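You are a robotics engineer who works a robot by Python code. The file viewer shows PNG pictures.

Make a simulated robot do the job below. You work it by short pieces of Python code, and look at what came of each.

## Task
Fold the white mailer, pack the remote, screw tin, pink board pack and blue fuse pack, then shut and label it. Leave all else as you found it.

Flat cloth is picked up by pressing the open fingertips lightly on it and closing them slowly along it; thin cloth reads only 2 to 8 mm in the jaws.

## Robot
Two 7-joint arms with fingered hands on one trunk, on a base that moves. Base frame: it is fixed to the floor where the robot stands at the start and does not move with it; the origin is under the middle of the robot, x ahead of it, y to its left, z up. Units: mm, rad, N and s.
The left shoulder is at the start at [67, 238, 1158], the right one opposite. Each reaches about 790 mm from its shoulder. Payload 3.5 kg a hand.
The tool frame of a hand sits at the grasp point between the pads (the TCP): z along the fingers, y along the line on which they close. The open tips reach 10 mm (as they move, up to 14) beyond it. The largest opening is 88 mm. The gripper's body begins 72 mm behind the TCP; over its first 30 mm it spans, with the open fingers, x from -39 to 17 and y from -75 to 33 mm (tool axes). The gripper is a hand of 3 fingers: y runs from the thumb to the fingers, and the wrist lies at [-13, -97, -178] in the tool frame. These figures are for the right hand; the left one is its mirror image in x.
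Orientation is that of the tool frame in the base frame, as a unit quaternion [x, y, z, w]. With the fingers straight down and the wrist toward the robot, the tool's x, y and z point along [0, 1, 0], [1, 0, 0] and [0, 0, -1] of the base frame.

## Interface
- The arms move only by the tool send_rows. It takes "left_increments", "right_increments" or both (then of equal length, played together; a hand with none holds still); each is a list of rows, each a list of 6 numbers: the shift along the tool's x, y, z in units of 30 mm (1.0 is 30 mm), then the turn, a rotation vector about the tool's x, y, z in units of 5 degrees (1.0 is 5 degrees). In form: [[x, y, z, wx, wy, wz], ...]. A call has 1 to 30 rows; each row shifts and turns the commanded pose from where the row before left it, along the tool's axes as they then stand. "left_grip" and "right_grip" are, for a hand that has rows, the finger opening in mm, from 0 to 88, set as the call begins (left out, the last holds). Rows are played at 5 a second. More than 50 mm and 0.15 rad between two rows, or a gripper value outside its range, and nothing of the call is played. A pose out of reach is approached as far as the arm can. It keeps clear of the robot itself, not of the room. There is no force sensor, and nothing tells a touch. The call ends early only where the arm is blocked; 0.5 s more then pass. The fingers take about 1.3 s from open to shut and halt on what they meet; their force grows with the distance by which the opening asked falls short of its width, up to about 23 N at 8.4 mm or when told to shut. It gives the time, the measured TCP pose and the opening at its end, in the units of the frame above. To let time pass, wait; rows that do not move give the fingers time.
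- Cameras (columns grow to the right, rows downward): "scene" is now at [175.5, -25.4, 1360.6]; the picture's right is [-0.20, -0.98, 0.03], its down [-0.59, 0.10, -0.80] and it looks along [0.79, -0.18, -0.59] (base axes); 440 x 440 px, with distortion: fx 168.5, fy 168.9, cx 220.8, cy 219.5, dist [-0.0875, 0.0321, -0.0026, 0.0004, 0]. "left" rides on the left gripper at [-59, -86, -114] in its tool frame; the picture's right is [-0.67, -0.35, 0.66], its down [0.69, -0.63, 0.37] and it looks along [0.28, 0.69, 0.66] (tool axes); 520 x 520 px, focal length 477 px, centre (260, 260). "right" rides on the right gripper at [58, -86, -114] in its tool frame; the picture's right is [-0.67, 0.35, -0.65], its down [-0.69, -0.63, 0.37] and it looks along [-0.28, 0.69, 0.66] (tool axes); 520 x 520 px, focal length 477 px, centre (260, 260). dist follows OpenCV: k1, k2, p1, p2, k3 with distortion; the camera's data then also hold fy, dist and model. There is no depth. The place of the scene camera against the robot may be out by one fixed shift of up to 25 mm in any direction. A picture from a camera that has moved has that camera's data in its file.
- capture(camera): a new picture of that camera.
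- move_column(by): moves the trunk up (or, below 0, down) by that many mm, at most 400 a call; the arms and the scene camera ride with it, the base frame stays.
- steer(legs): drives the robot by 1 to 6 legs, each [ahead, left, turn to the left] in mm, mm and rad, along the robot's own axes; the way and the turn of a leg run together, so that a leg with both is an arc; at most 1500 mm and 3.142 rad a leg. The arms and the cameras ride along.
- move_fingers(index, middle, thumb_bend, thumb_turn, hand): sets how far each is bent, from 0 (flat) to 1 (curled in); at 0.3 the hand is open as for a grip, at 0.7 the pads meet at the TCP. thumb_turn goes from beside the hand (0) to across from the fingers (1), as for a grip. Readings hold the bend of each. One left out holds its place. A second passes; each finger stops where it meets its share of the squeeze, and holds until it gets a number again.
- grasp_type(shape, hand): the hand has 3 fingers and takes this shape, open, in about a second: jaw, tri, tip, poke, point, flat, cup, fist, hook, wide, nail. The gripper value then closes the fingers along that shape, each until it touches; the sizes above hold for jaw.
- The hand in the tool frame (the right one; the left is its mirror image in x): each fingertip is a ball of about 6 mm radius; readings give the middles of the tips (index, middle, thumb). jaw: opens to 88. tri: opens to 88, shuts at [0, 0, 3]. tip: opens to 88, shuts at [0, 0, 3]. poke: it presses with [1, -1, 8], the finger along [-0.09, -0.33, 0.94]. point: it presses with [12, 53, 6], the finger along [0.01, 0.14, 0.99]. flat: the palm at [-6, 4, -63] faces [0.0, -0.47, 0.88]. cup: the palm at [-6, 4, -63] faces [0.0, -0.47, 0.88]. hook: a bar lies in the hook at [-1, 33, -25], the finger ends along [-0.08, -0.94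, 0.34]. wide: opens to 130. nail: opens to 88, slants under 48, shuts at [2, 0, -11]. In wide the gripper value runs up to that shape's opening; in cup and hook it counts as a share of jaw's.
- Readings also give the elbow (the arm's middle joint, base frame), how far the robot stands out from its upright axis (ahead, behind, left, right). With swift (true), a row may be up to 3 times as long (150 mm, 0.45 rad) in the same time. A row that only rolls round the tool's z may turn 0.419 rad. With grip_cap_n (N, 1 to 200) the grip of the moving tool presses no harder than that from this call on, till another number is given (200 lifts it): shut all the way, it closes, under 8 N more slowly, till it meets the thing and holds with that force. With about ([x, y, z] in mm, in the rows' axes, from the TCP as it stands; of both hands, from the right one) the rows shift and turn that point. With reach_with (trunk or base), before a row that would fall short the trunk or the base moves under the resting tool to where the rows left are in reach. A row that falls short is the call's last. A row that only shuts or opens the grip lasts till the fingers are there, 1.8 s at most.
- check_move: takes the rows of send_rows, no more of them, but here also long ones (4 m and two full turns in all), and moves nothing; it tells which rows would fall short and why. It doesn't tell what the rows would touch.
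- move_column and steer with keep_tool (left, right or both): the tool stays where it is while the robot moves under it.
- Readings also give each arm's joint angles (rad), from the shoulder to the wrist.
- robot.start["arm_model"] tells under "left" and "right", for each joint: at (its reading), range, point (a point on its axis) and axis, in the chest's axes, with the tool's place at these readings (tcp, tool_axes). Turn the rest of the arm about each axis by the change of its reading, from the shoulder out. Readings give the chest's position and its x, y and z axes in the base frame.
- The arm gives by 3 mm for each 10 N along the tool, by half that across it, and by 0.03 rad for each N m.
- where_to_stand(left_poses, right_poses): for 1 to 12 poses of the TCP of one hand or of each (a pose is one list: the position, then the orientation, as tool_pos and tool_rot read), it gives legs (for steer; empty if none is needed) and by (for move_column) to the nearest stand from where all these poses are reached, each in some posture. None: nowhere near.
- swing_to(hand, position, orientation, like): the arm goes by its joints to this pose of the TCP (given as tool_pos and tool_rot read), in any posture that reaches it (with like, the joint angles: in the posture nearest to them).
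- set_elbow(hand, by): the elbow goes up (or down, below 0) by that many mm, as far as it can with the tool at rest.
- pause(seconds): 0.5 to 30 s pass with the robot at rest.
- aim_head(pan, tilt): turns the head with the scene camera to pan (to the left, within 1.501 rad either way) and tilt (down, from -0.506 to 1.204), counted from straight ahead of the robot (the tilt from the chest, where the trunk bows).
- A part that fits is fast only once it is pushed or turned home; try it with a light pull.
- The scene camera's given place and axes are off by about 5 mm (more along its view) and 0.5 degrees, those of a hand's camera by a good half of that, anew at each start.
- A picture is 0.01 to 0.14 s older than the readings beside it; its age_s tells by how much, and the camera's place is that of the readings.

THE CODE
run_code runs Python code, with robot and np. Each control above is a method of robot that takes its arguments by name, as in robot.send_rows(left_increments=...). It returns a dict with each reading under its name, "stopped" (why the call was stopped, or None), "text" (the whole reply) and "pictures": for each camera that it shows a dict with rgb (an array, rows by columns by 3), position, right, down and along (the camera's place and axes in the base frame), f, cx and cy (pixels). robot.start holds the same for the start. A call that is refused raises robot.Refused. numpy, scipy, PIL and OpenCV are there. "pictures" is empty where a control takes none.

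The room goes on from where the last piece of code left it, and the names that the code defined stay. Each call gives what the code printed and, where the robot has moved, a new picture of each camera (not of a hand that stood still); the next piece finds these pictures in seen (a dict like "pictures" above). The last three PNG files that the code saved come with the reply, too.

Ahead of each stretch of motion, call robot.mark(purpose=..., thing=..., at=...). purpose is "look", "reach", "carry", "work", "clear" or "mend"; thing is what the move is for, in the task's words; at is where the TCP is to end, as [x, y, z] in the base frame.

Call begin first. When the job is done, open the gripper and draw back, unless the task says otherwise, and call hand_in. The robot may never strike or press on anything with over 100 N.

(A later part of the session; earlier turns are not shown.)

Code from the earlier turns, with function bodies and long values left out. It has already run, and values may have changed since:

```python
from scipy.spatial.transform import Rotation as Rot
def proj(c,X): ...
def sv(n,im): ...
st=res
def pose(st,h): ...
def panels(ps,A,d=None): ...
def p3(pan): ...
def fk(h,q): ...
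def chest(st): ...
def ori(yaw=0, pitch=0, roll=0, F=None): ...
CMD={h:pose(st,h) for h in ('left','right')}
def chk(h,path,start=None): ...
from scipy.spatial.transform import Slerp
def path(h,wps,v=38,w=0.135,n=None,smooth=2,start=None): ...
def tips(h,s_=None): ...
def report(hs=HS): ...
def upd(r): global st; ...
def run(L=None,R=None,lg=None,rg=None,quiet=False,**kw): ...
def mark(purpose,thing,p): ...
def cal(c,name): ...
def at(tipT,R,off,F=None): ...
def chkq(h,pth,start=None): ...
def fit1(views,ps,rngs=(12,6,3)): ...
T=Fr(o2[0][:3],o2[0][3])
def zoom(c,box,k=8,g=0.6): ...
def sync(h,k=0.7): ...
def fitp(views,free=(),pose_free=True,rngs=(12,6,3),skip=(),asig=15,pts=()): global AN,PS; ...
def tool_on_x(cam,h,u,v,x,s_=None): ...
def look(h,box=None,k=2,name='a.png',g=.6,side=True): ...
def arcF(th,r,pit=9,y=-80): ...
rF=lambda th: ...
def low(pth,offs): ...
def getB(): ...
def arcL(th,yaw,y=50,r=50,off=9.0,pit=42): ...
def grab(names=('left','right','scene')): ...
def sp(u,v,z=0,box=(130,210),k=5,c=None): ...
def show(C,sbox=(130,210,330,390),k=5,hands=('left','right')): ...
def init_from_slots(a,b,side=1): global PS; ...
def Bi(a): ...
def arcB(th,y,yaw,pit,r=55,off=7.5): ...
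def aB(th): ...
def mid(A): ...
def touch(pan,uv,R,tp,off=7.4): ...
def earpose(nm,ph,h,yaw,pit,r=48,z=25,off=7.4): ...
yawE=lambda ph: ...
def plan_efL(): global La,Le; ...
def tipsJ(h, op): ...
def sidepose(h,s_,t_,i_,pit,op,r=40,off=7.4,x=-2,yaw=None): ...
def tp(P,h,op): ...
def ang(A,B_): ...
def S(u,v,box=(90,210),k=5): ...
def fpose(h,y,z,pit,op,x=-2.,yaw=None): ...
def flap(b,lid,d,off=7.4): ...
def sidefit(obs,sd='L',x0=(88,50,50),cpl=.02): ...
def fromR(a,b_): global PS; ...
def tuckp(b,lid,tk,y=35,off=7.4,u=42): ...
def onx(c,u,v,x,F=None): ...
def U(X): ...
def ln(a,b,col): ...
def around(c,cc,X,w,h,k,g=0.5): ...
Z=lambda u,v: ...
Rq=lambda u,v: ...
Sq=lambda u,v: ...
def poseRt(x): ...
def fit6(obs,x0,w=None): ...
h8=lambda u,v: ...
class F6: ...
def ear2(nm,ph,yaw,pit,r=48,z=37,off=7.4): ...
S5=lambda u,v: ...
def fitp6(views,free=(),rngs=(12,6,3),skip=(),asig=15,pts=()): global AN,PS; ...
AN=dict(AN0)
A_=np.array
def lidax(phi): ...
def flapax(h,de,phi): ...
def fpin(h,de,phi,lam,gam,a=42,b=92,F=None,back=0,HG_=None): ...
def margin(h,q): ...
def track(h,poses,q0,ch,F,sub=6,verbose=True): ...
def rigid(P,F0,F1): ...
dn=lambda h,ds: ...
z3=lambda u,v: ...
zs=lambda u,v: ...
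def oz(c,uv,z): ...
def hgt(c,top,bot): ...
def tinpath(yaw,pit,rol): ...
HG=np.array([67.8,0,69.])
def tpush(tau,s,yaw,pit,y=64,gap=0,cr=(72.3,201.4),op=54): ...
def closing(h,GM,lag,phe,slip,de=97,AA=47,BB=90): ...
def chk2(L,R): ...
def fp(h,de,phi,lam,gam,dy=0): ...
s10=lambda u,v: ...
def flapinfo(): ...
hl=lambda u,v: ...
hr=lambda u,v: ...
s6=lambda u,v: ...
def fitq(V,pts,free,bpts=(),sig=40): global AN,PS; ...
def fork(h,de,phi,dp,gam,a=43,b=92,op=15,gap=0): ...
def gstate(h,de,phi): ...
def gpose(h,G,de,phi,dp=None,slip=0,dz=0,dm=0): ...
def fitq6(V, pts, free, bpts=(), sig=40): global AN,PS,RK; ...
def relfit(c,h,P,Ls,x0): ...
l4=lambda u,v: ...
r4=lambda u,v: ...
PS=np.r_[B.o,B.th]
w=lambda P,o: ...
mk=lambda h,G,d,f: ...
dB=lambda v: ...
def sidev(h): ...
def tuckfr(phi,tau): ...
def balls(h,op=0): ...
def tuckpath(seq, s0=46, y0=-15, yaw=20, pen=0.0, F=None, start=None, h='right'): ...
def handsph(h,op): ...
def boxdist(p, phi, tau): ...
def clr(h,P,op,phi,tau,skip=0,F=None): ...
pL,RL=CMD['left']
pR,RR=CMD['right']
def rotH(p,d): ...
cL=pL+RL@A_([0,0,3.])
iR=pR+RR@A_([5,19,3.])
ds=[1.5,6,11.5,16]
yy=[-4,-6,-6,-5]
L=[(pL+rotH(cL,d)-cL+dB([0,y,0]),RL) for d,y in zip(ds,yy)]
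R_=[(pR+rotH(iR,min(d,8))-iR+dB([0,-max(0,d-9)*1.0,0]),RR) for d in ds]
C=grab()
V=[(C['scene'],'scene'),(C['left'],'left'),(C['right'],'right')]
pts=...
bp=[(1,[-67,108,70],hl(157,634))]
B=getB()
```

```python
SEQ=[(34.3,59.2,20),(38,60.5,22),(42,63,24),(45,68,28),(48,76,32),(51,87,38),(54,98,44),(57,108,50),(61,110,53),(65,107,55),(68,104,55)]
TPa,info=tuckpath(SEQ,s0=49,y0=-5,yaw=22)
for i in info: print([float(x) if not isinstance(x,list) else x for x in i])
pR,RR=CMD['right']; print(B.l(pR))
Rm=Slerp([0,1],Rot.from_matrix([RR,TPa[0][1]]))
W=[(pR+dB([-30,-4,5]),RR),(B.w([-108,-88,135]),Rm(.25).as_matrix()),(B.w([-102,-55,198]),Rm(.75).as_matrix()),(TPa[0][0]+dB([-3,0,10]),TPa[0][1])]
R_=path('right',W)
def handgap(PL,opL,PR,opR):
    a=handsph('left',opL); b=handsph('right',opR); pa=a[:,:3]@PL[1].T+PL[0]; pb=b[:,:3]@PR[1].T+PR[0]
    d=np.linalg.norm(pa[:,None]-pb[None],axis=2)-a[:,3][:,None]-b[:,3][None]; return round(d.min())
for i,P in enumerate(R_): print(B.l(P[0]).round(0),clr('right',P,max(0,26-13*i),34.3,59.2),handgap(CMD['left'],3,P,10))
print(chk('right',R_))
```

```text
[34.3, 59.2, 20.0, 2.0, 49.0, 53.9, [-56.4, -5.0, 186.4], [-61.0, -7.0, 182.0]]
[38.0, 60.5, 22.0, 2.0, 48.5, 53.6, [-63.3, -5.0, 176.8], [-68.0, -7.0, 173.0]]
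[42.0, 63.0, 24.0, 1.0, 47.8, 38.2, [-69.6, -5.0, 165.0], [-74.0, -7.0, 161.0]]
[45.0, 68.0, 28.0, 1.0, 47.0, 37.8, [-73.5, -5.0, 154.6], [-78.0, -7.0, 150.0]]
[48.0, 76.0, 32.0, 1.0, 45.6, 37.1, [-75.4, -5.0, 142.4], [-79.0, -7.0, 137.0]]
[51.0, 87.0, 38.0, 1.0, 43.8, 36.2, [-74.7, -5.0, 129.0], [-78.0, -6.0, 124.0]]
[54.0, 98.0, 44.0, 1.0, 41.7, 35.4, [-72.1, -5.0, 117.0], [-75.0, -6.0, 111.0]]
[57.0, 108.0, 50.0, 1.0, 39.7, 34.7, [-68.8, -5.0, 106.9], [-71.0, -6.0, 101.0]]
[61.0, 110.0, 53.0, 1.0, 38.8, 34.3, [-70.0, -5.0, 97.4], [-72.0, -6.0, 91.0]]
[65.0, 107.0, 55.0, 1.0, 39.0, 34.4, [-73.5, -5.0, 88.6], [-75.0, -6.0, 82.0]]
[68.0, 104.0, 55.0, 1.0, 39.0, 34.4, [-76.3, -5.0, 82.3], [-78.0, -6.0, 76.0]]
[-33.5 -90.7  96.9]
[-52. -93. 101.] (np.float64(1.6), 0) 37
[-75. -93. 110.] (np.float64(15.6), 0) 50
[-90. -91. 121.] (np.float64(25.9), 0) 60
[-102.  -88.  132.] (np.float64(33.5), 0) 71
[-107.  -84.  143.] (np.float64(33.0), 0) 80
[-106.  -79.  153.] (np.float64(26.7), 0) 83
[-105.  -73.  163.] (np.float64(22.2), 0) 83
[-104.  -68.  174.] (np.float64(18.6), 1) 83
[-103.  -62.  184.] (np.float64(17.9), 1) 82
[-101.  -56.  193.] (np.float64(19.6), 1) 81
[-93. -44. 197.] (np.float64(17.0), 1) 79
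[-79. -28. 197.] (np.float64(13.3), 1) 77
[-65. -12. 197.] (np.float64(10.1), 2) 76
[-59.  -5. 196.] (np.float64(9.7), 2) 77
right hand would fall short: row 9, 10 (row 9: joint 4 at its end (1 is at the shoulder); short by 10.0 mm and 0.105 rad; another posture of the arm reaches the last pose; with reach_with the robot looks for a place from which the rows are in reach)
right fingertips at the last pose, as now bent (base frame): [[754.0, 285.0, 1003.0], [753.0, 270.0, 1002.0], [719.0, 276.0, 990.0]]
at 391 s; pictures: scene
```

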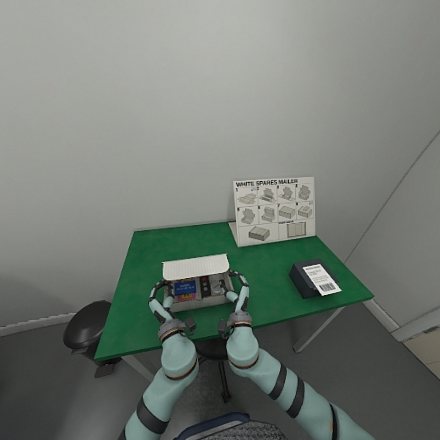

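```python
for (w1,f1,w2,f2) in [([-96,-95,135],.35,[-90,-72,197],.9),([-92,-100,135],.45,[-84,-85,198],.95),([-96,-92,130],.5,[-92,-65,196],1.0)]:
    W=[(pR+dB([-30,-4,5]),RR),(B.w(w1),Rm(f1).as_matrix()),(B.w(w2),Rm(f2).as_matrix()),(TPa[0][0]+dB([-3,0,10]),TPa[0][1])]
    R_=path('right',W)
    print(len(R_),[float(clr('right',P,max(0,26-10*i),34.3,59.2)[0]) for i,P in enumerate(R_)])
    print(chk('right',R_).split('\n')[0])
```

```text
15 [1.3, 11.7, 16.5, 20.5, 23.4, 25.6, 19.8, 14.7, 10.1, 5.5, 6.6, 11.1, 12.8, 10.1, 9.7]
every row is in reach
16 [1.3, 11.1, 14.7, 17.6, 18.6, 20.2, 21.5, 16.8, 12.2, 5.6, 1.2, 4.7, 11.3, 12.9, 10.2, 9.7]
every row is in reach
16 [1.3, 11.6, 16.3, 20.2, 22.0, 24.0, 26.2, 21.4, 15.7, 11.7, 8.6, 6.0, 10.2, 12.1, 10.0, 9.7]
every row is in reach
at 391 s; pictures: scene
```

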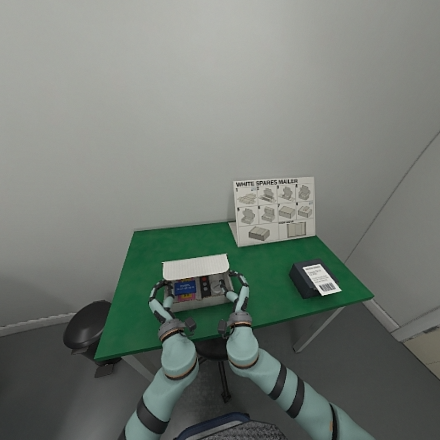

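```python
best=None
for (w1,f1,w2,f2) in [([-100,-92,132],.45,[-104,-66,202],1.0),([-100,-95,135],.4,[-102,-70,203],.95),([-98,-100,135],.4,[-98,-85,206],.95)]:
    W=[(pR+dB([-30,-4,5]),RR),(B.w(w1),Rm(f1).as_matrix()),(B.w(w2),Rm(f2).as_matrix()),(TPa[0][0]+dB([-3,0,10]),TPa[0][1])]
    R_=path('right',W); cl=[float(clr('right',P,26,34.3,59.2)[0]) for P in R_]; t=chk('right',R_).split('\n')[0]
    print(len(R_),cl,t)
    if best is None and t.startswith('every') and min(cl[2:-2])>6: best=R_
if best:
    mark('reach','white mailer tuck flap',best[-1][0])
    r=run(None,best)
    C=grab(); V=[(C['scene'],'scene'),(C['left'],'left'),(C['right'],'right')]
    show(C,(110,200,290,350),6)
```

```text
16 [1.4, 10.1, 10.8, 11.6, 13.2, 16.6, 17.8, 12.9, 9.0, 4.4, 5.3, 12.4, 19.0, 19.8, 11.5, 5.6] right hand would fall short: row 11, 12, 13 (row 11: the arm would meet the robot's body; short by 9.0 mm and 0.105 rad; another posture of the arm reaches the last pose; with reach_with the robot looks for a place from which the rows are in reach)
16 [1.2, 10.0, 10.9, 11.6, 13.5, 17.8, 17.5, 10.6, 6.3, 3.0, 6.9, 14.6, 20.3, 20.5, 10.9, 5.6] right hand would fall short: row 10, 11, 12 (row 10: joint 4 at its end (1 is at the shoulder); short by 9.0 mm and 0.105 rad; another posture of the arm reaches the last pose; with reach_with the robot looks for a place from which the rows are in reach)
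16 [1.5, 10.3, 11.0, 11.5, 13.1, 16.7, 16.1, 7.4, 3.1, 3.2, 8.6, 17.8, 23.2, 21.8, 10.1, 5.6] right hand would fall short: row 10, 11, 12 (row 10: joint 4 at its end (1 is at the shoulder); short by 9.0 mm and 0.105 rad; another posture of the arm reaches the last pose; with reach_with the robot looks for a place from which the rows are in reach)
at 391 s; pictures: scene
```

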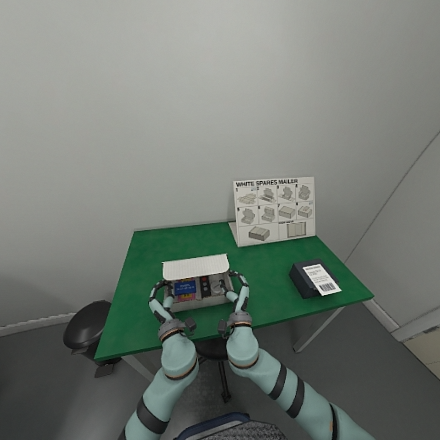

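```python
W=[(pR+dB([-30,-4,5]),RR),(B.w([-97,-95,135]),Rm(.35).as_matrix()),(B.w([-91,-72,199]),Rm(.9).as_matrix()),(TPa[0][0]+dB([-3,0,10]),TPa[0][1])]
R_=path('right',W); print(chk('right',R_).split('\n')[0])
mark('clear','white mailer right dust flap',R_[1][0])
r=run(None,R_[:2])
C=grab(); V=[(C['scene'],'scene'),(C['left'],'left'),(C['right'],'right')]
show(C,(110,200,290,350),6)
```

```text
every row is in reach
t 391.8
right T [ -56.7 -109.3  107.9] err [-0.8  0.6  0.1] [0.2 0.3 0.1] open 25.0 wide [0.58, 0.59, 0.6, 1.0] 
   tips [[5.2, 20.3, 2.7], [-9.0, 18.4, 2.7], [0.6, -18.3, 3.5]] -> [[-44.7, -122.2, 119.5], [-45.0, -126.1, 105.7], [-62.6, -92.8, 101.4]] 
   q [0.04, 0.3, -0.68, 2.06, -1.06, -1.02, 2.82] elbow [-468.3 -312.    51.7]
at 392 s; pictures: scene, right, s.png, h.png
```

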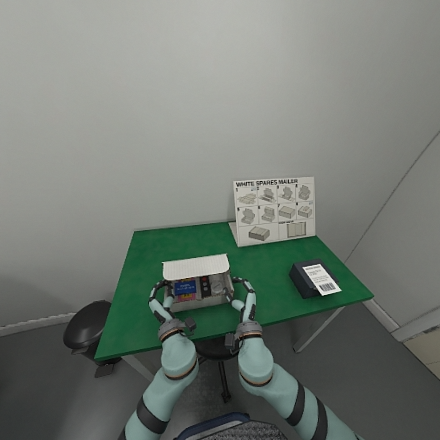

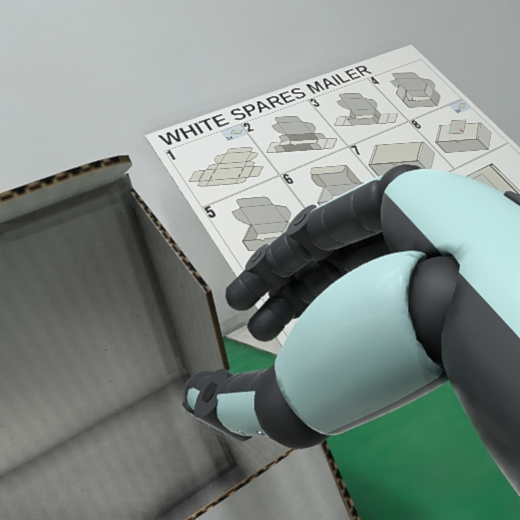

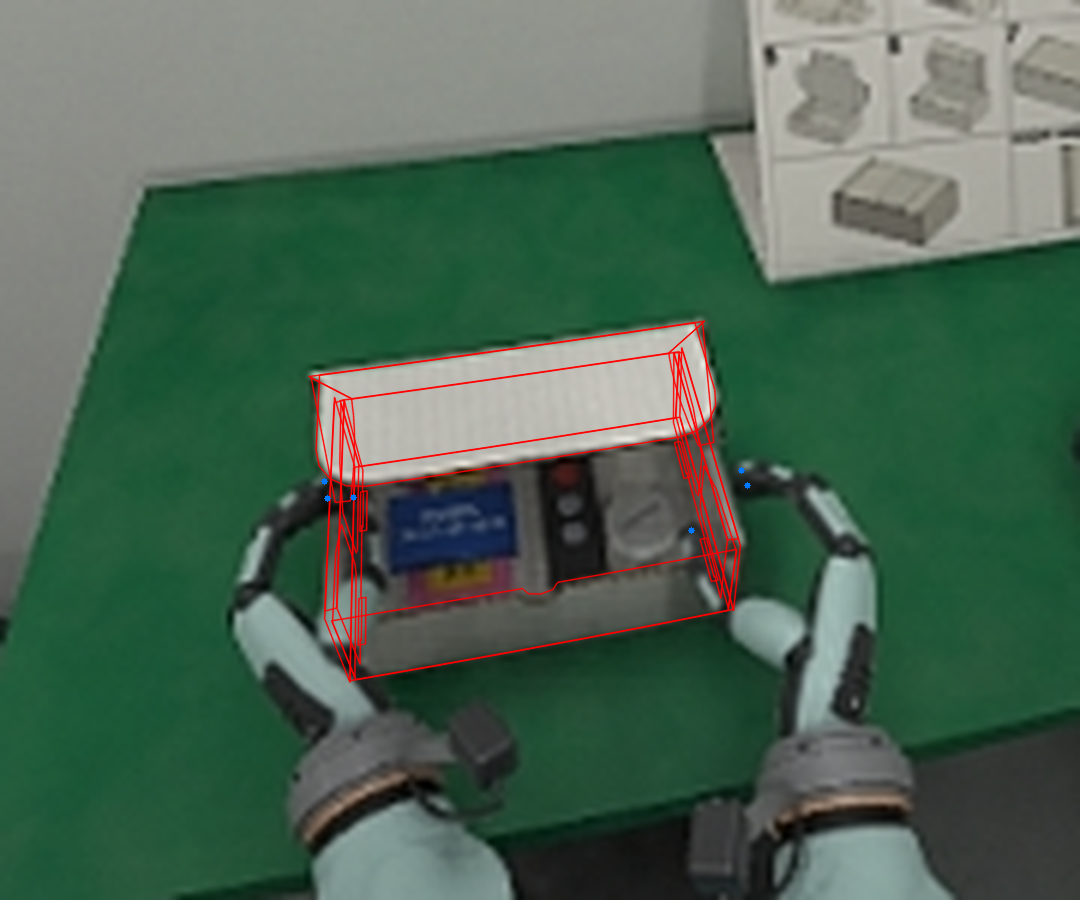

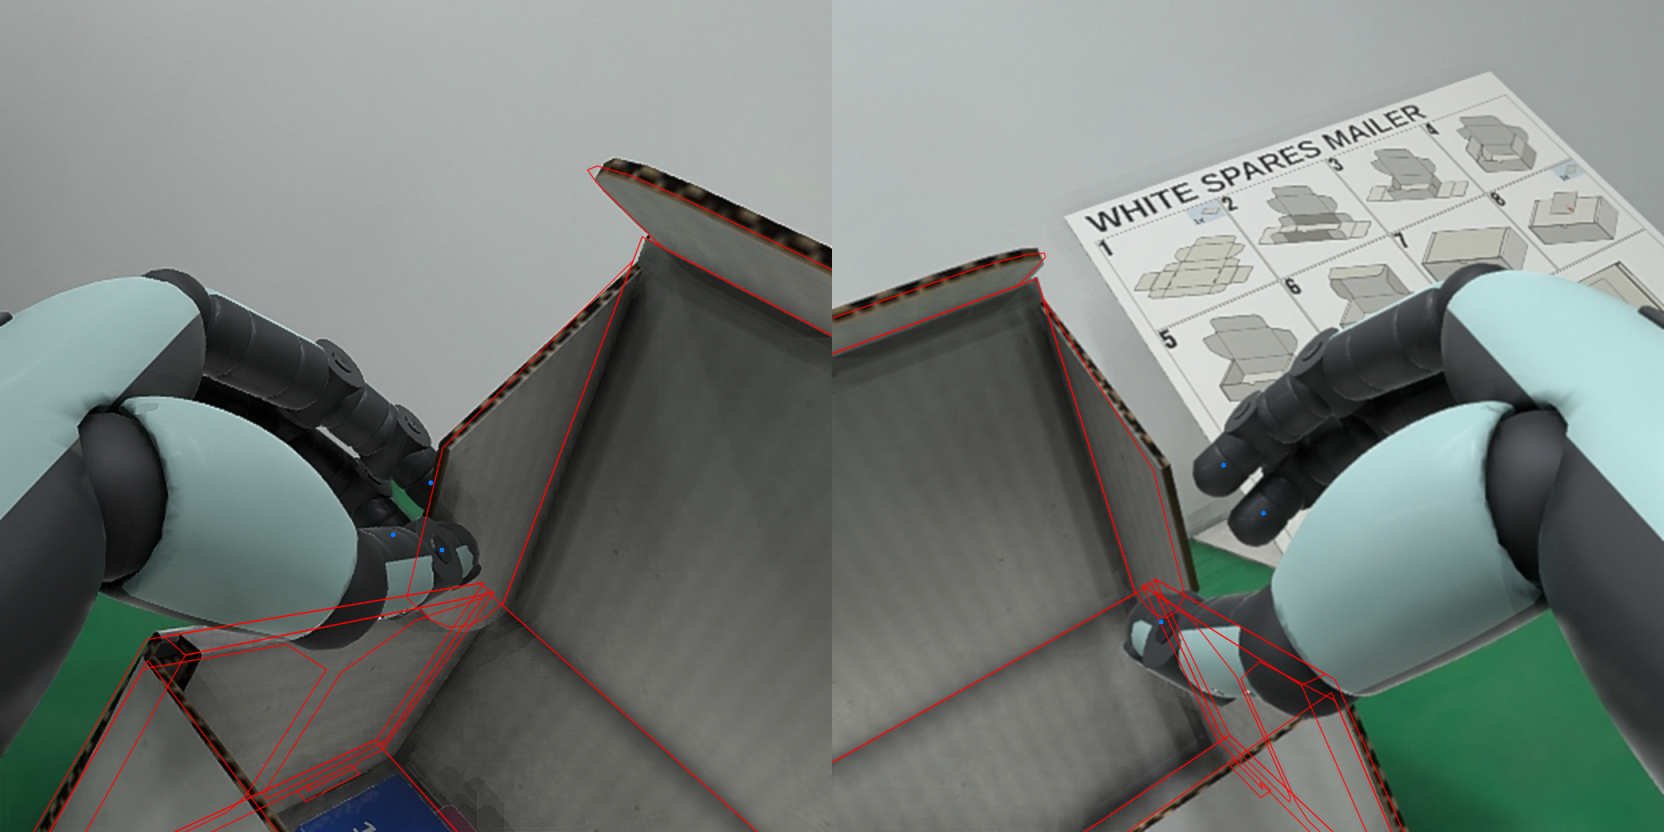

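```python
print(chk('right',R_[2:]).split('\n')[0])
mark('reach','white mailer tuck flap',R_[-1][0])
r=run(None,R_[2:],rg=0)
C=grab(); V=[(C['scene'],'scene'),(C['left'],'left'),(C['right'],'right')]
show(C,(110,200,290,350),6)
```

```text
every row is in reach
t 394.9
right T [-47.8 -16.6 197.6] err [-0.3  3.5  1.2] [-0.1  0.1  0.2] open 0.0 wide [0.7, 0.72, 0.7, 1.0] 
   tips [[5.9, 3.1, 3.6], [-7.4, 0.7, 2.8], [-0.2, 0.6, 1.5]] -> [[-46.3, -9.5, 195.3], [-43.5, -22.8, 195.2], [-46.8, -16.3, 196.4]] 
   q [0.75, 0.23, -0.51, 2.24, 0.83, -2.06, 1.21] elbow [-256.4 -267.4  123. ]
at 395 s; pictures: scene, right, s.png, h.png
```

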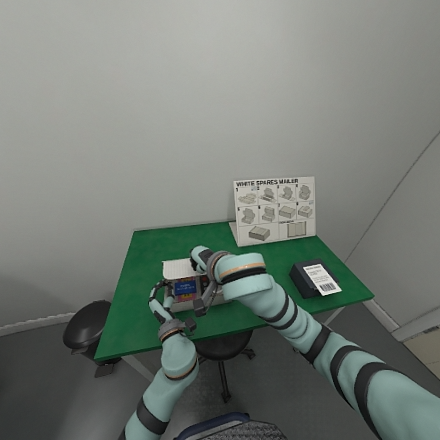

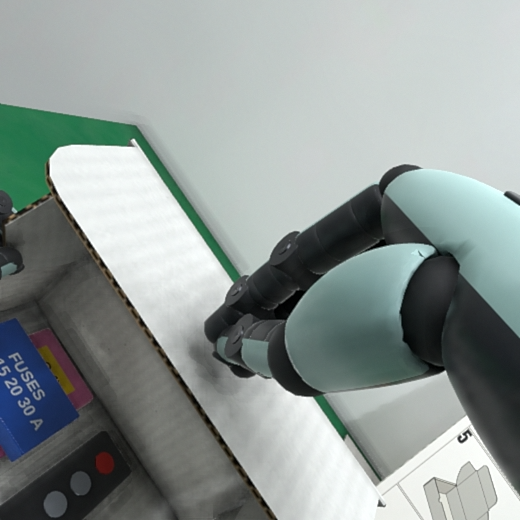

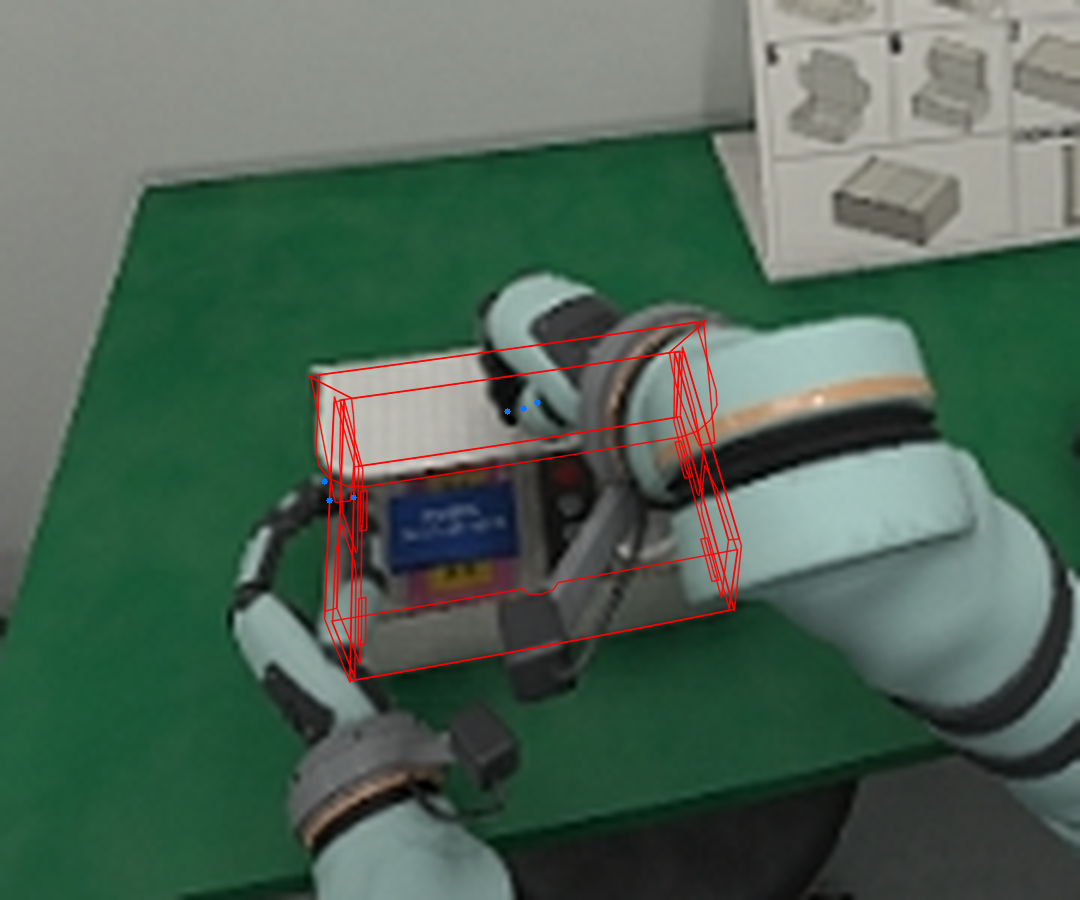

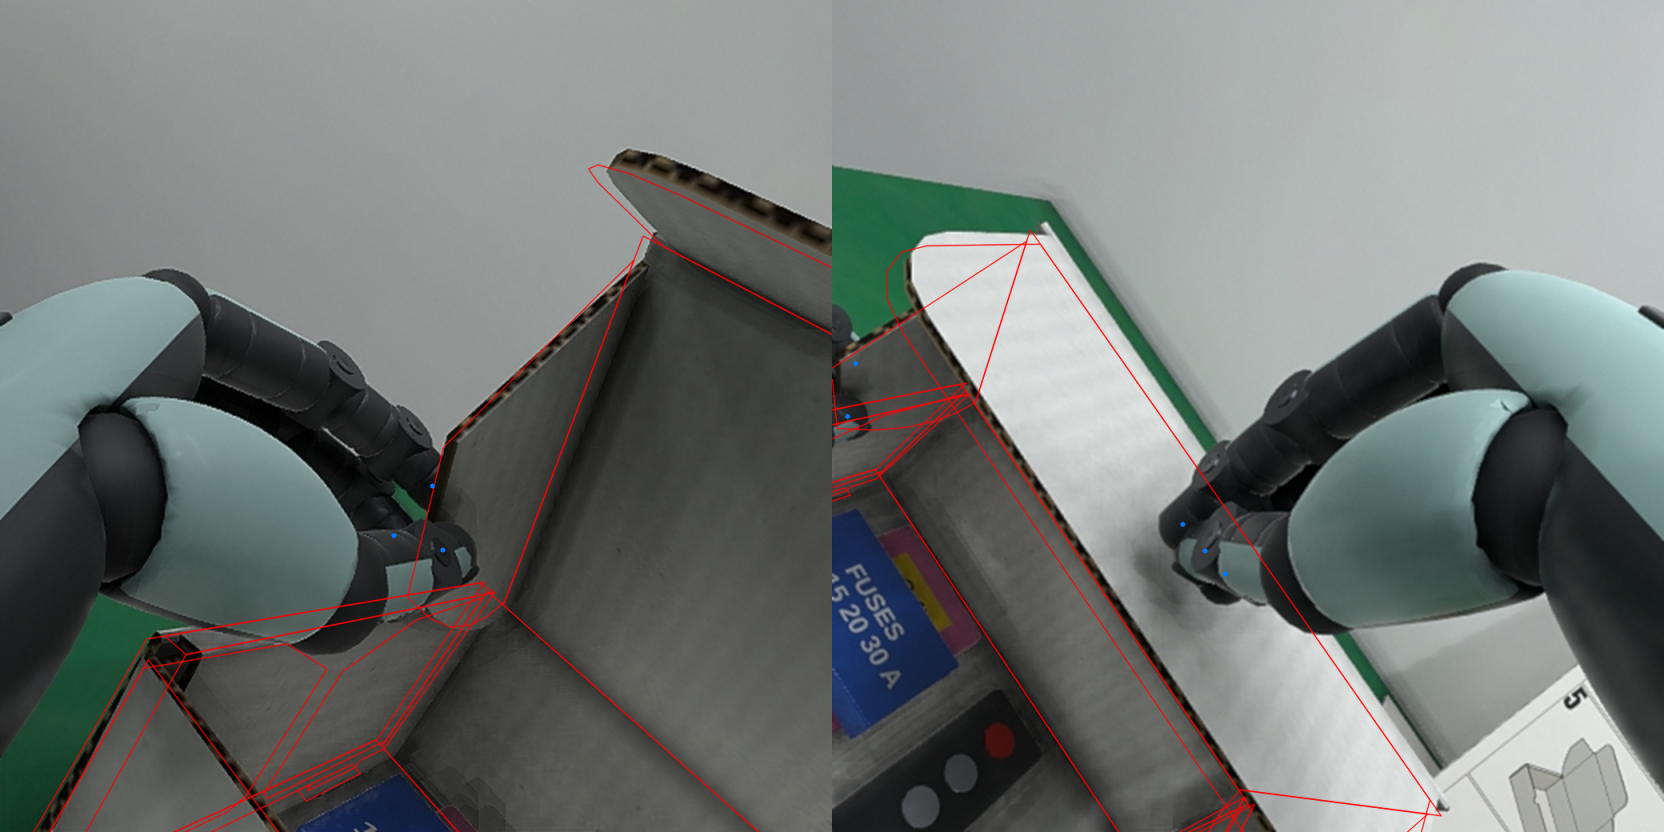

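```python
pts=[(1,'lid',2,hl(655,233)),(2,'lid',2,hr(1045,226)),(2,'lid',1,hr(1443,808)),(0,'lid',2,s6(311,367)),
     (1,'dL',6,hl(450,438)),(1,'dL',7,hl(645,266)),(1,'tuck',7,hl(625,155))]
bp=[(1,[-67,108,70],hl(157,634)),(0,[-68,108,0],s6(348,678))]
fitq(V,pts,['lid','dL','tuck'],bp); B=getB()
_b0=balls
def balls(h,op=0):
    if op>0: f,t=tipsJ(h,op); return np.vstack([f,t])
    s=1 if h=='right' else -1; return A_([[5.9*s,3.1,3.6],[-7.4*s,.7,2.8],[0,0,1.5]])
ph0=AN['lid']+1.3
SEQ=[(ph0,59,20),(37,60,22),(41,62,24),(44,66,27),(47,73,31),(51,87,38),(54,98,44),(57,108,50),(61,110,53),(65,107,55),(68,104,55)]
TPa,info=tuckpath(SEQ,s0=47,y0=-3,yaw=22)
for i in info: print([float(x) if not isinstance(x,list) else x for x in i])
print(B.l(CMD['right'][0]))
pL,RL=CMD['left']; print(B.l(pL))
Rb=ori(-90,0,0,B); OPB=70
o=balls('left',OPB)@(B.R.T@Rb).T; print(o)
Pb=(B.w([69.5+6.3-o[:,0].min(),25,60]),Rb); print(B.l(Pb[0]))
print(np.degrees(Rot.from_matrix(RL.T@Rb).magnitude()))
Rm=Slerp([0,1],Rot.from_matrix([RL,Rb]))
WL=[(pL+dB([-36,4,2]),RL),(B.w([-72,150,112]),Rm(.15).as_matrix()),(B.w([-10,190,125]),Rm(.5).as_matrix()),(B.w([75,165,115]),Rm(.9).as_matrix()),(B.w([90,80,90]),Rb),(Pb[0]+dB([9,0,0]),Rb)]
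L=path('left',WL)
print(len(L),[float(clr('left',P,OPB,44,66)[0]) for P in L])
print(chk('left',L).split('\n')[0])
q=track('left',L,st['left_joint angles'],chest(st),B)
```

```text
[[-0.8, 0.1], [-1.0, 0.1], [0.7, 1.6], [-0.7, 0.4], [0.4, -0.7], [-0.7, -1.9], [3.3, 0.7], [0.4, -1.2], [-0.4, -0.1]]
pose [ 10.4 -14.6   0. ] yaw -0.39 {'lid': 31.7, 'dL': 93.5, 'tuck': 59.4}
[32.996322160636396, 59.0, 20.0, 1.0, 47.0, 42.8, [-51.7, -3.0, 188.3], [-51.0, -3.0, 187.0]]
[37.0, 60.0, 22.0, 1.0, 46.5, 42.5, [-59.4, -3.0, 179.2], [-59.0, -3.0, 178.0]]
[41.0, 62.0, 24.0, 1.0, 45.9, 42.1, [-66.2, -3.0, 168.9], [-66.0, -3.0, 167.0]]
[44.0, 66.0, 27.0, 1.0, 45.2, 41.7, [-70.4, -3.0, 159.1], [-70.0, -3.0, 158.0]]
[47.0, 73.0, 31.0, 1.0, 44.1, 41.0, [-72.9, -3.0, 147.2], [-72.0, -3.0, 146.0]]
[51.0, 87.0, 38.0, 1.0, 41.8, 39.9, [-72.1, -3.0, 129.4], [-71.0, -3.0, 128.0]]
[54.0, 98.0, 44.0, 1.0, 40.1, 39.0, [-69.2, -3.0, 117.3], [-68.0, -3.0, 116.0]]
[57.0, 108.0, 50.0, 1.0, 38.4, 38.3, [-65.4, -3.0, 107.3], [-64.0, -3.0, 106.0]]
[61.0, 110.0, 53.0, 1.0, 37.7, 38.0, [-66.4, -3.0, 98.0], [-65.0, -3.0, 97.0]]
[65.0, 107.0, 55.0, 1.0, 37.8, 38.1, [-70.0, -3.0, 89.3], [-69.0, -3.0, 88.0]]
[68.0, 104.0, 55.0, 1.0, 37.8, 38.1, [-72.8, -3.0, 82.9], [-72.0, -3.0, 82.0]]
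[-57.9  -5.9 196.4]
[-27.2  91.7 104.9]
[[ -4.8 -40.8  -3. ]
 [  9.1 -41.3  -3.3]
 [ -0.   41.1  -2. ]]
[80.6 25.  60. ]
157.72823443310097
25 [3.9, 18.3, 21.6, 23.6, 25.9, 28.7, 34.3, 42.7, 52.7, 63.2, 71.9, 70.9, 66.5, 61.0, 56.2, 52.1, 48.7, 46.0, 44.0, 39.2, 29.6, 21.4, 11.3, 8.9, 8.1]
every row is in reach
   [ 0.1  0.  -0.6  1.9 -1.2 -1.1  3. ] err 0 0 elb [-475.  237.   47.] wr [-246.   68.   87.] cam [-182.   41.  153.]
   [ 0.1  0.2 -0.7  2.  -1.1 -1.1  3. ] err 0 0 elb [-478.  280.   48.] wr [-265.   91.   88.] cam [-202.   57.  152.]
   [ 0.1  0.3 -0.7  2.  -1.  -1.1  2.9] err 0 0 elb [-466.  335.   59.] wr [-269.  128.   88.] cam [-211.   83.  149.]
   [ 0.1  0.5 -0.7  2.1 -1.  -1.1  2.9] err 0 0 elb [-457.  383.   78.] wr [-270.  165.   90.] cam [-217.  110.  147.]
   [ 0.1  0.7 -0.8  2.1 -0.9 -1.   2.9] err 0 0 elb [-445.  420.  101.] wr [-264.  197.   93.] cam [-217.  132.  145.]
   [ 0.2  0.8 -0.8  2.1 -0.9 -0.9  2.9] err 0 0 elb [-428.  449.  126.] wr [-251.  224.   99.] cam [-210.  150.  145.]
   [ 0.3  0.9 -0.8  2.1 -0.9 -0.8  2.9] err 0 0 elb [-412.  470.  152.] wr [-235.  248.  107.] cam [-202.  167.  146.]
   [ 0.3  1.  -0.8  2.1 -0.9 -0.7  2.9] err 0 0 elb [-398.  487.  176.] wr [-218.  271.  116.] cam [-193.  184.  148.]
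   [ 0.4  1.1 -0.8  2.  -1.  -0.6  2.9] err 0 0 elb [-388.  498.  198.] wr [-199.  293.  127.] cam [-183.  201.  151.]
   [ 0.4  1.1 -0.8  2.  -1.1 -0.4  2.9] err 0 0 elb [-381.  503.  210.] wr [-179.  312.  139.] cam [-172.  218.  155.]
   [ 0.4  1.1 -0.6  1.9 -1.4 -0.1  2.9] err 0 0 elb [-387.  496.  196.] wr [-157.  329.  153.] cam [-159.  234.  159.]
   [ 0.3  0.9 -0.4  1.9 -1.5  0.3  2.7] err 0 0 elb [-390.  473.  162.] wr [-134.  341.  166.] cam [-145.  246.  164.]
   [ 0.4  0.9 -0.4  1.8 -1.4  0.5  2.5] err 0 0 elb [-369.  471.  170.] wr [-110.  347.  179.] cam [-130.  254.  169.]
   [ 0.5  0.9 -0.4  1.7 -1.4  0.6  2.4] err 0 0 elb [-346.  469.  182.] wr [-85. 348. 192.] cam [-113.  259.  173.]
   [ 0.6  0.9 -0.5  1.6 -1.4  0.7  2.3] err 0 0 elb [-322.  464.  195.] wr [-60. 347. 205.] cam [-96. 262. 178.]
   [ 0.7  0.9 -0.5  1.6 -1.4  0.9  2.2] err 0 0 elb [-298.  457.  210.] wr [-34. 342. 219.] cam [-78. 265. 184.]
   [ 0.8  0.9 -0.6  1.4 -1.4  1.   2.1] err 0 0 elb [-274.  447.  225.] wr [ -9. 335. 232.] cam [-60. 265. 191.]
   [ 0.9  0.9 -0.7  1.4 -1.5  1.1  1.9] err 0 0 elb [-251.  433.  241.] wr [ 15. 326. 245.] cam [-42. 265. 197.]
   [ 1.1  0.8 -0.8  1.2 -1.5  1.2  1.8] err 0 0 elb [-230.  416.  257.] wr [ 39. 313. 257.] cam [-23. 263. 204.]
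   [ 1.1  0.8 -0.8  1.1 -1.6  1.3  1.7] err 0 0 elb [-209.  394.  272.] wr [ 60. 294. 267.] cam [ -5. 255. 209.]
   [ 1.2  0.7 -0.9  1.  -1.6  1.4  1.6] err 0 0 elb [-190.  363.  282.] wr [ 78. 259. 271.] cam [ 10. 230. 210.]
   [ 1.3  0.6 -1.   0.8 -1.6  1.4  1.6] err 0 0 elb [-173.  320.  290.] wr [ 93. 212. 269.] cam [ 23. 193. 206.]
   [ 1.4  0.5 -1.1  0.7 -1.7  1.4  1.5] err 0 0 elb [-164.  277.  293.] wr [101. 170. 261.] cam [ 30. 157. 197.]
   [ 1.4  0.3 -1.1  0.5 -1.7  1.4  1.5] err 0 0 elb [-163.  235.  290.] wr [102. 135. 245.] cam [ 32. 124. 181.]
   [ 1.4  0.2 -1.1  0.4 -1.7  1.4  1.4] err 0 0 elb [-164.  216.  290.] wr [102. 122. 238.] cam [ 32. 111. 174.]
at 395 s; pictures: scene
```

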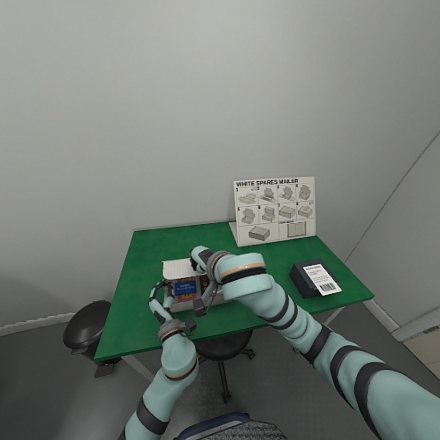

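```python
WL=[(pL+dB([-36,4,2]),RL),(B.w([-68,150,112]),Rm(.15).as_matrix()),(B.w([-5,172,122]),Rm(.5).as_matrix()),(B.w([72,152,112]),Rm(.88).as_matrix()),(B.w([90,80,88]),Rb),(Pb[0]+dB([8,0,0]),Rb)]
L=[CMD['left']]+path('left',WL)
mid=lambda a,b,u=.5:(a[0]+u*(b[0]-a[0]),Slerp([0,1],Rot.from_matrix([a[1],b[1]]))(u).as_matrix())
R_=[(TPa[0][0]+dB([0,0,1.5]),TPa[0][1]),mid(TPa[0],TPa[1],.3),TPa[1],mid(TPa[1],TPa[2]),TPa[2],mid(TPa[2],TPa[3],.6),TPa[3]]
Rf=R_+[R_[-1]]*(len(L)-len(R_))
print(len(L),[float(clr('left',P,OPB,min(44,33+2*i),63)[0]) for i,P in enumerate(L)])
print([handgap(a,OPB,b,0) for a,b in zip(L,Rf)])
t=chk2(L,R_); print(t)
if t.startswith('every'):
    mark('work','white mailer lid',R_[-1][0])
    r=run(L,R_,lg=OPB,grip_cap_n=200)
    C=grab(); V=[(C['scene'],'scene'),(C['left'],'left'),(C['right'],'right')]
    AN.update(lid=42.7,tuck=66,dL=89,dR=89)
    show(C,(110,200,290,350),6)
```

```text
25 [7.8, 18.7, 19.6, 20.6, 21.5, 23.1, 24.6, 29.0, 35.9, 43.7, 52.0, 56.6, 54.0, 49.4, 45.2, 41.8, 39.2, 37.3, 36.1, 33.5, 28.2, 20.4, 10.6, 8.1, 7.2]
[69, 63, 63, 75, 91, 104, 115, 129, 143, 154, 162, 166, 166, 164, 164, 163, 164, 165, 165, 164, 155, 144, 139, 125, 115]
every row is in reach
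left fingertips at the last pose, as now bent (base frame): [[874.0, 247.0, 856.0], [888.0, 246.0, 857.0], [883.0, 261.0, 858.0]]
right fingertips at the last pose, as now bent (base frame): [[728.0, 290.0, 960.0], [726.0, 277.0, 959.0], [725.0, 284.0, 961.0]]
t 401.1
left T [99.5  7.3 57.9] err [ 0.4 -2.5 -2.1] [-0.   0.3 -0.3] open 70.9 wide [0.38, 0.38, 0.37, 0.98] 
   tips [[-5.5, 41.2, 3.5], [8.8, 40.8, 2.6], [-0.2, -41.3, 2.8]] -> [[93.5, -33.9, 54.5], [107.8, -33.6, 55.3], [99.8, 48.6, 55.1]] 
   q [1.46, 0.32, -1.23, 0.56, -1.48, 1.33, 1.5] elbow [-146.6  219.6  292.8]
right T [-61.2 -15.1 160. ] err [-1.2  2.   1. ] [ 0.1  0.1 -0.1] open 0.0 wide [0.7, 0.72, 0.7, 1.0] 
   tips [[5.9, 3.1, 3.6], [-7.4, 0.7, 2.8], [-0.2, 0.6, 1.5]] -> [[-59.3, -8.0, 158.2], [-56.8, -21.3, 157.8], [-60.0, -14.9, 158.9]] 
   q [0.61, 0.33, -0.68, 2.3, 0.5, -1.76, 1.19] elbow [-290.5 -306.    99.6]
at 401 s; pictures: scene, right, left, s.png, h.png
```

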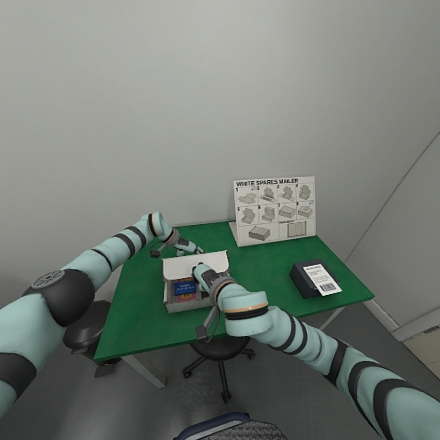

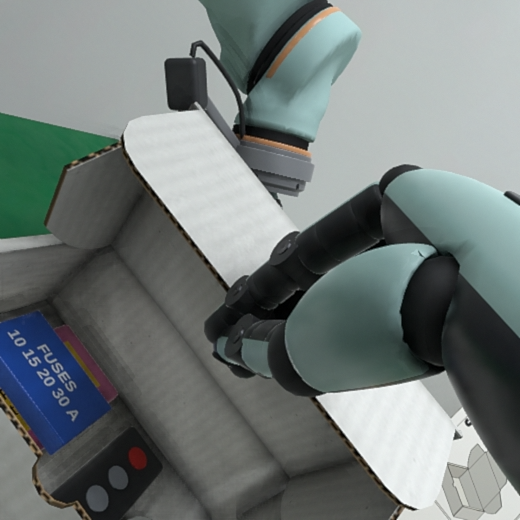

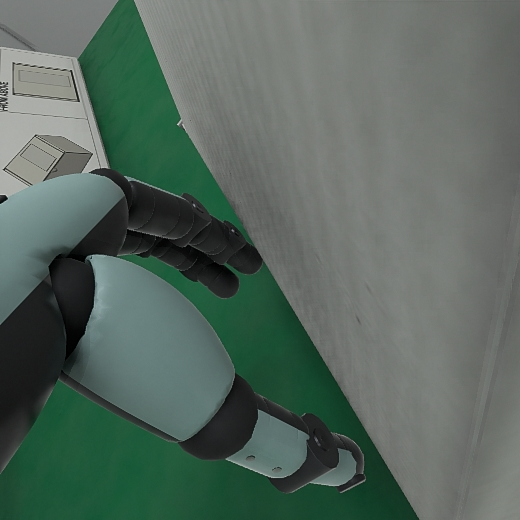

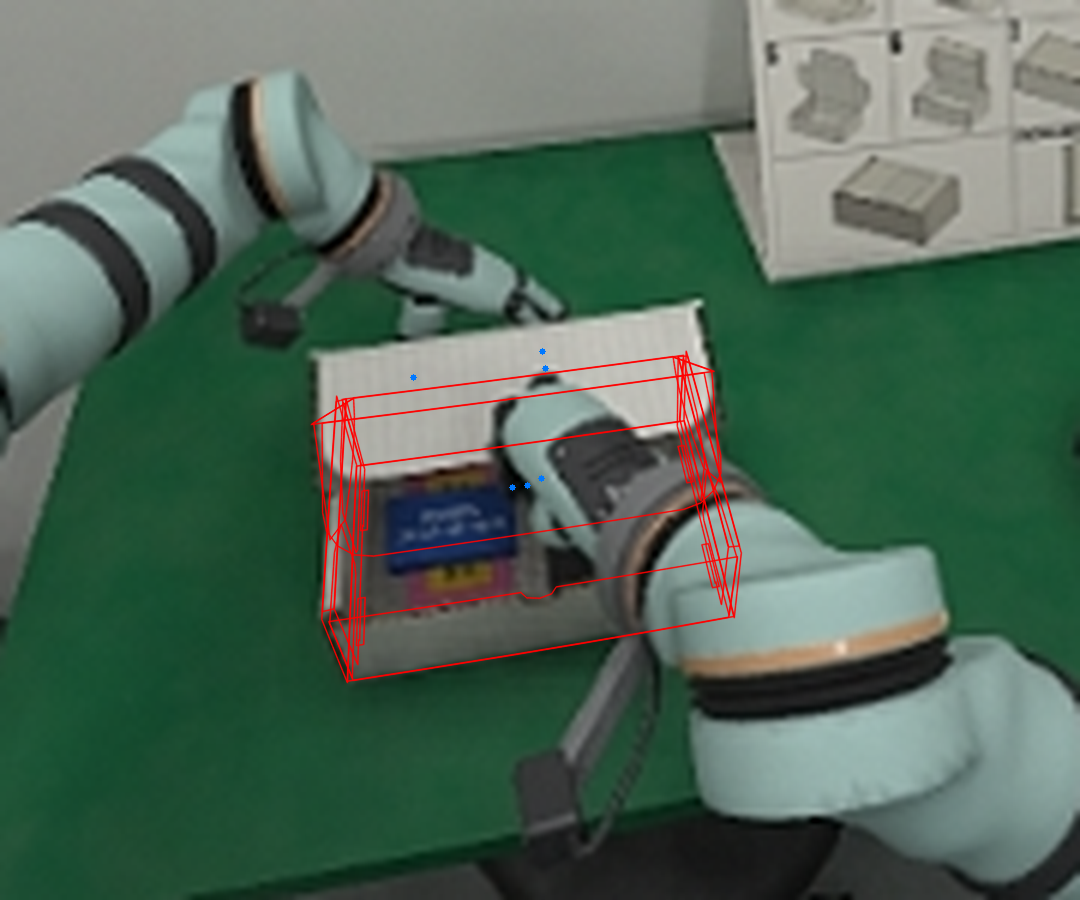

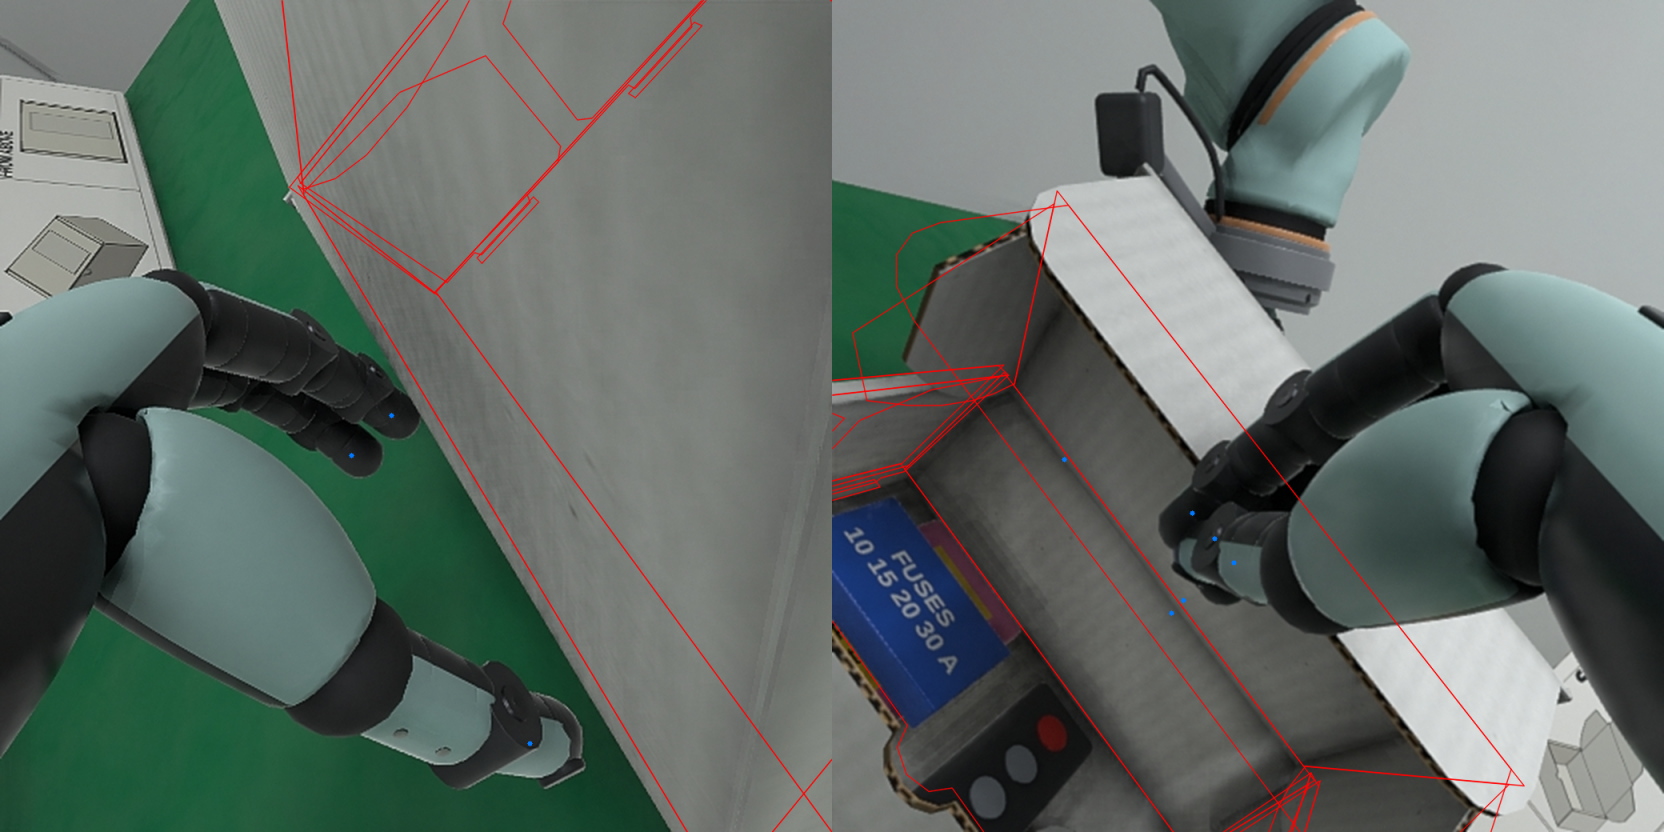

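```python
pts=[(2,'lid',2,hr(1145,167)),(2,'lid',1,hr(1568,698)),(0,'lid',2,s6(311,353)),(0,'lid',1,s6(700,299)),
     (2,'dL',6,hr(938,266)),(2,'dL',5,hr(906,360))]
bp=[(0,[-68,108,0],s6(348,678)),(0,[-68,108,70],s6(322,620)),(2,[67,99.5,1],hr(906,470)),(1,[68,-109,70],hl(289,197))]
AN.update(lid=29,tuck=70,dL=87)
fitq(V,pts,['lid','dL'],bp); B=getB()
c=cal(C['right'],'right')
for tk in (60,65,70,75,80):
    P=panels(PS,{**AN,'tuck':tk}); uv=proj(c,p3(P['tuck'])); print(tk,(uv[[3,4,5,6,7,8]]*1.6+[832,0]).round(0).tolist())
show(C,(110,200,290,350),6)
```

```text
[[-0.7, -1.3], [0.6, -1.1], [-0.9, 1.3], [0.6, 0.7], [0.4, 0.1], [0.2, -0.7], [0.4, 0.1], [0.6, -1.4], [0.1, 0.9], [-1.9, -0.7]]
pose [ 13.1 -14.8   0. ] yaw 1.15 {'lid': 29.5, 'dL': 86.7}
60 [[1576.0, 783.0], [1557.0, 769.0], [1531.0, 740.0], [1104.0, 206.0], [1083.0, 177.0], [1073.0, 155.0]]
65 [[1556.0, 794.0], [1535.0, 781.0], [1508.0, 753.0], [1086.0, 224.0], [1066.0, 194.0], [1058.0, 171.0]]
70 [[1535.0, 802.0], [1512.0, 791.0], [1486.0, 764.0], [1071.0, 242.0], [1051.0, 212.0], [1045.0, 187.0]]
75 [[1516.0, 810.0], [1491.0, 799.0], [1464.0, 773.0], [1057.0, 259.0], [1038.0, 229.0], [1033.0, 203.0]]
80 [[1497.0, 815.0], [1471.0, 805.0], [1444.0, 780.0], [1044.0, 275.0], [1027.0, 245.0], [1023.0, 218.0]]
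at 401 s; pictures: s.png, h.png
```

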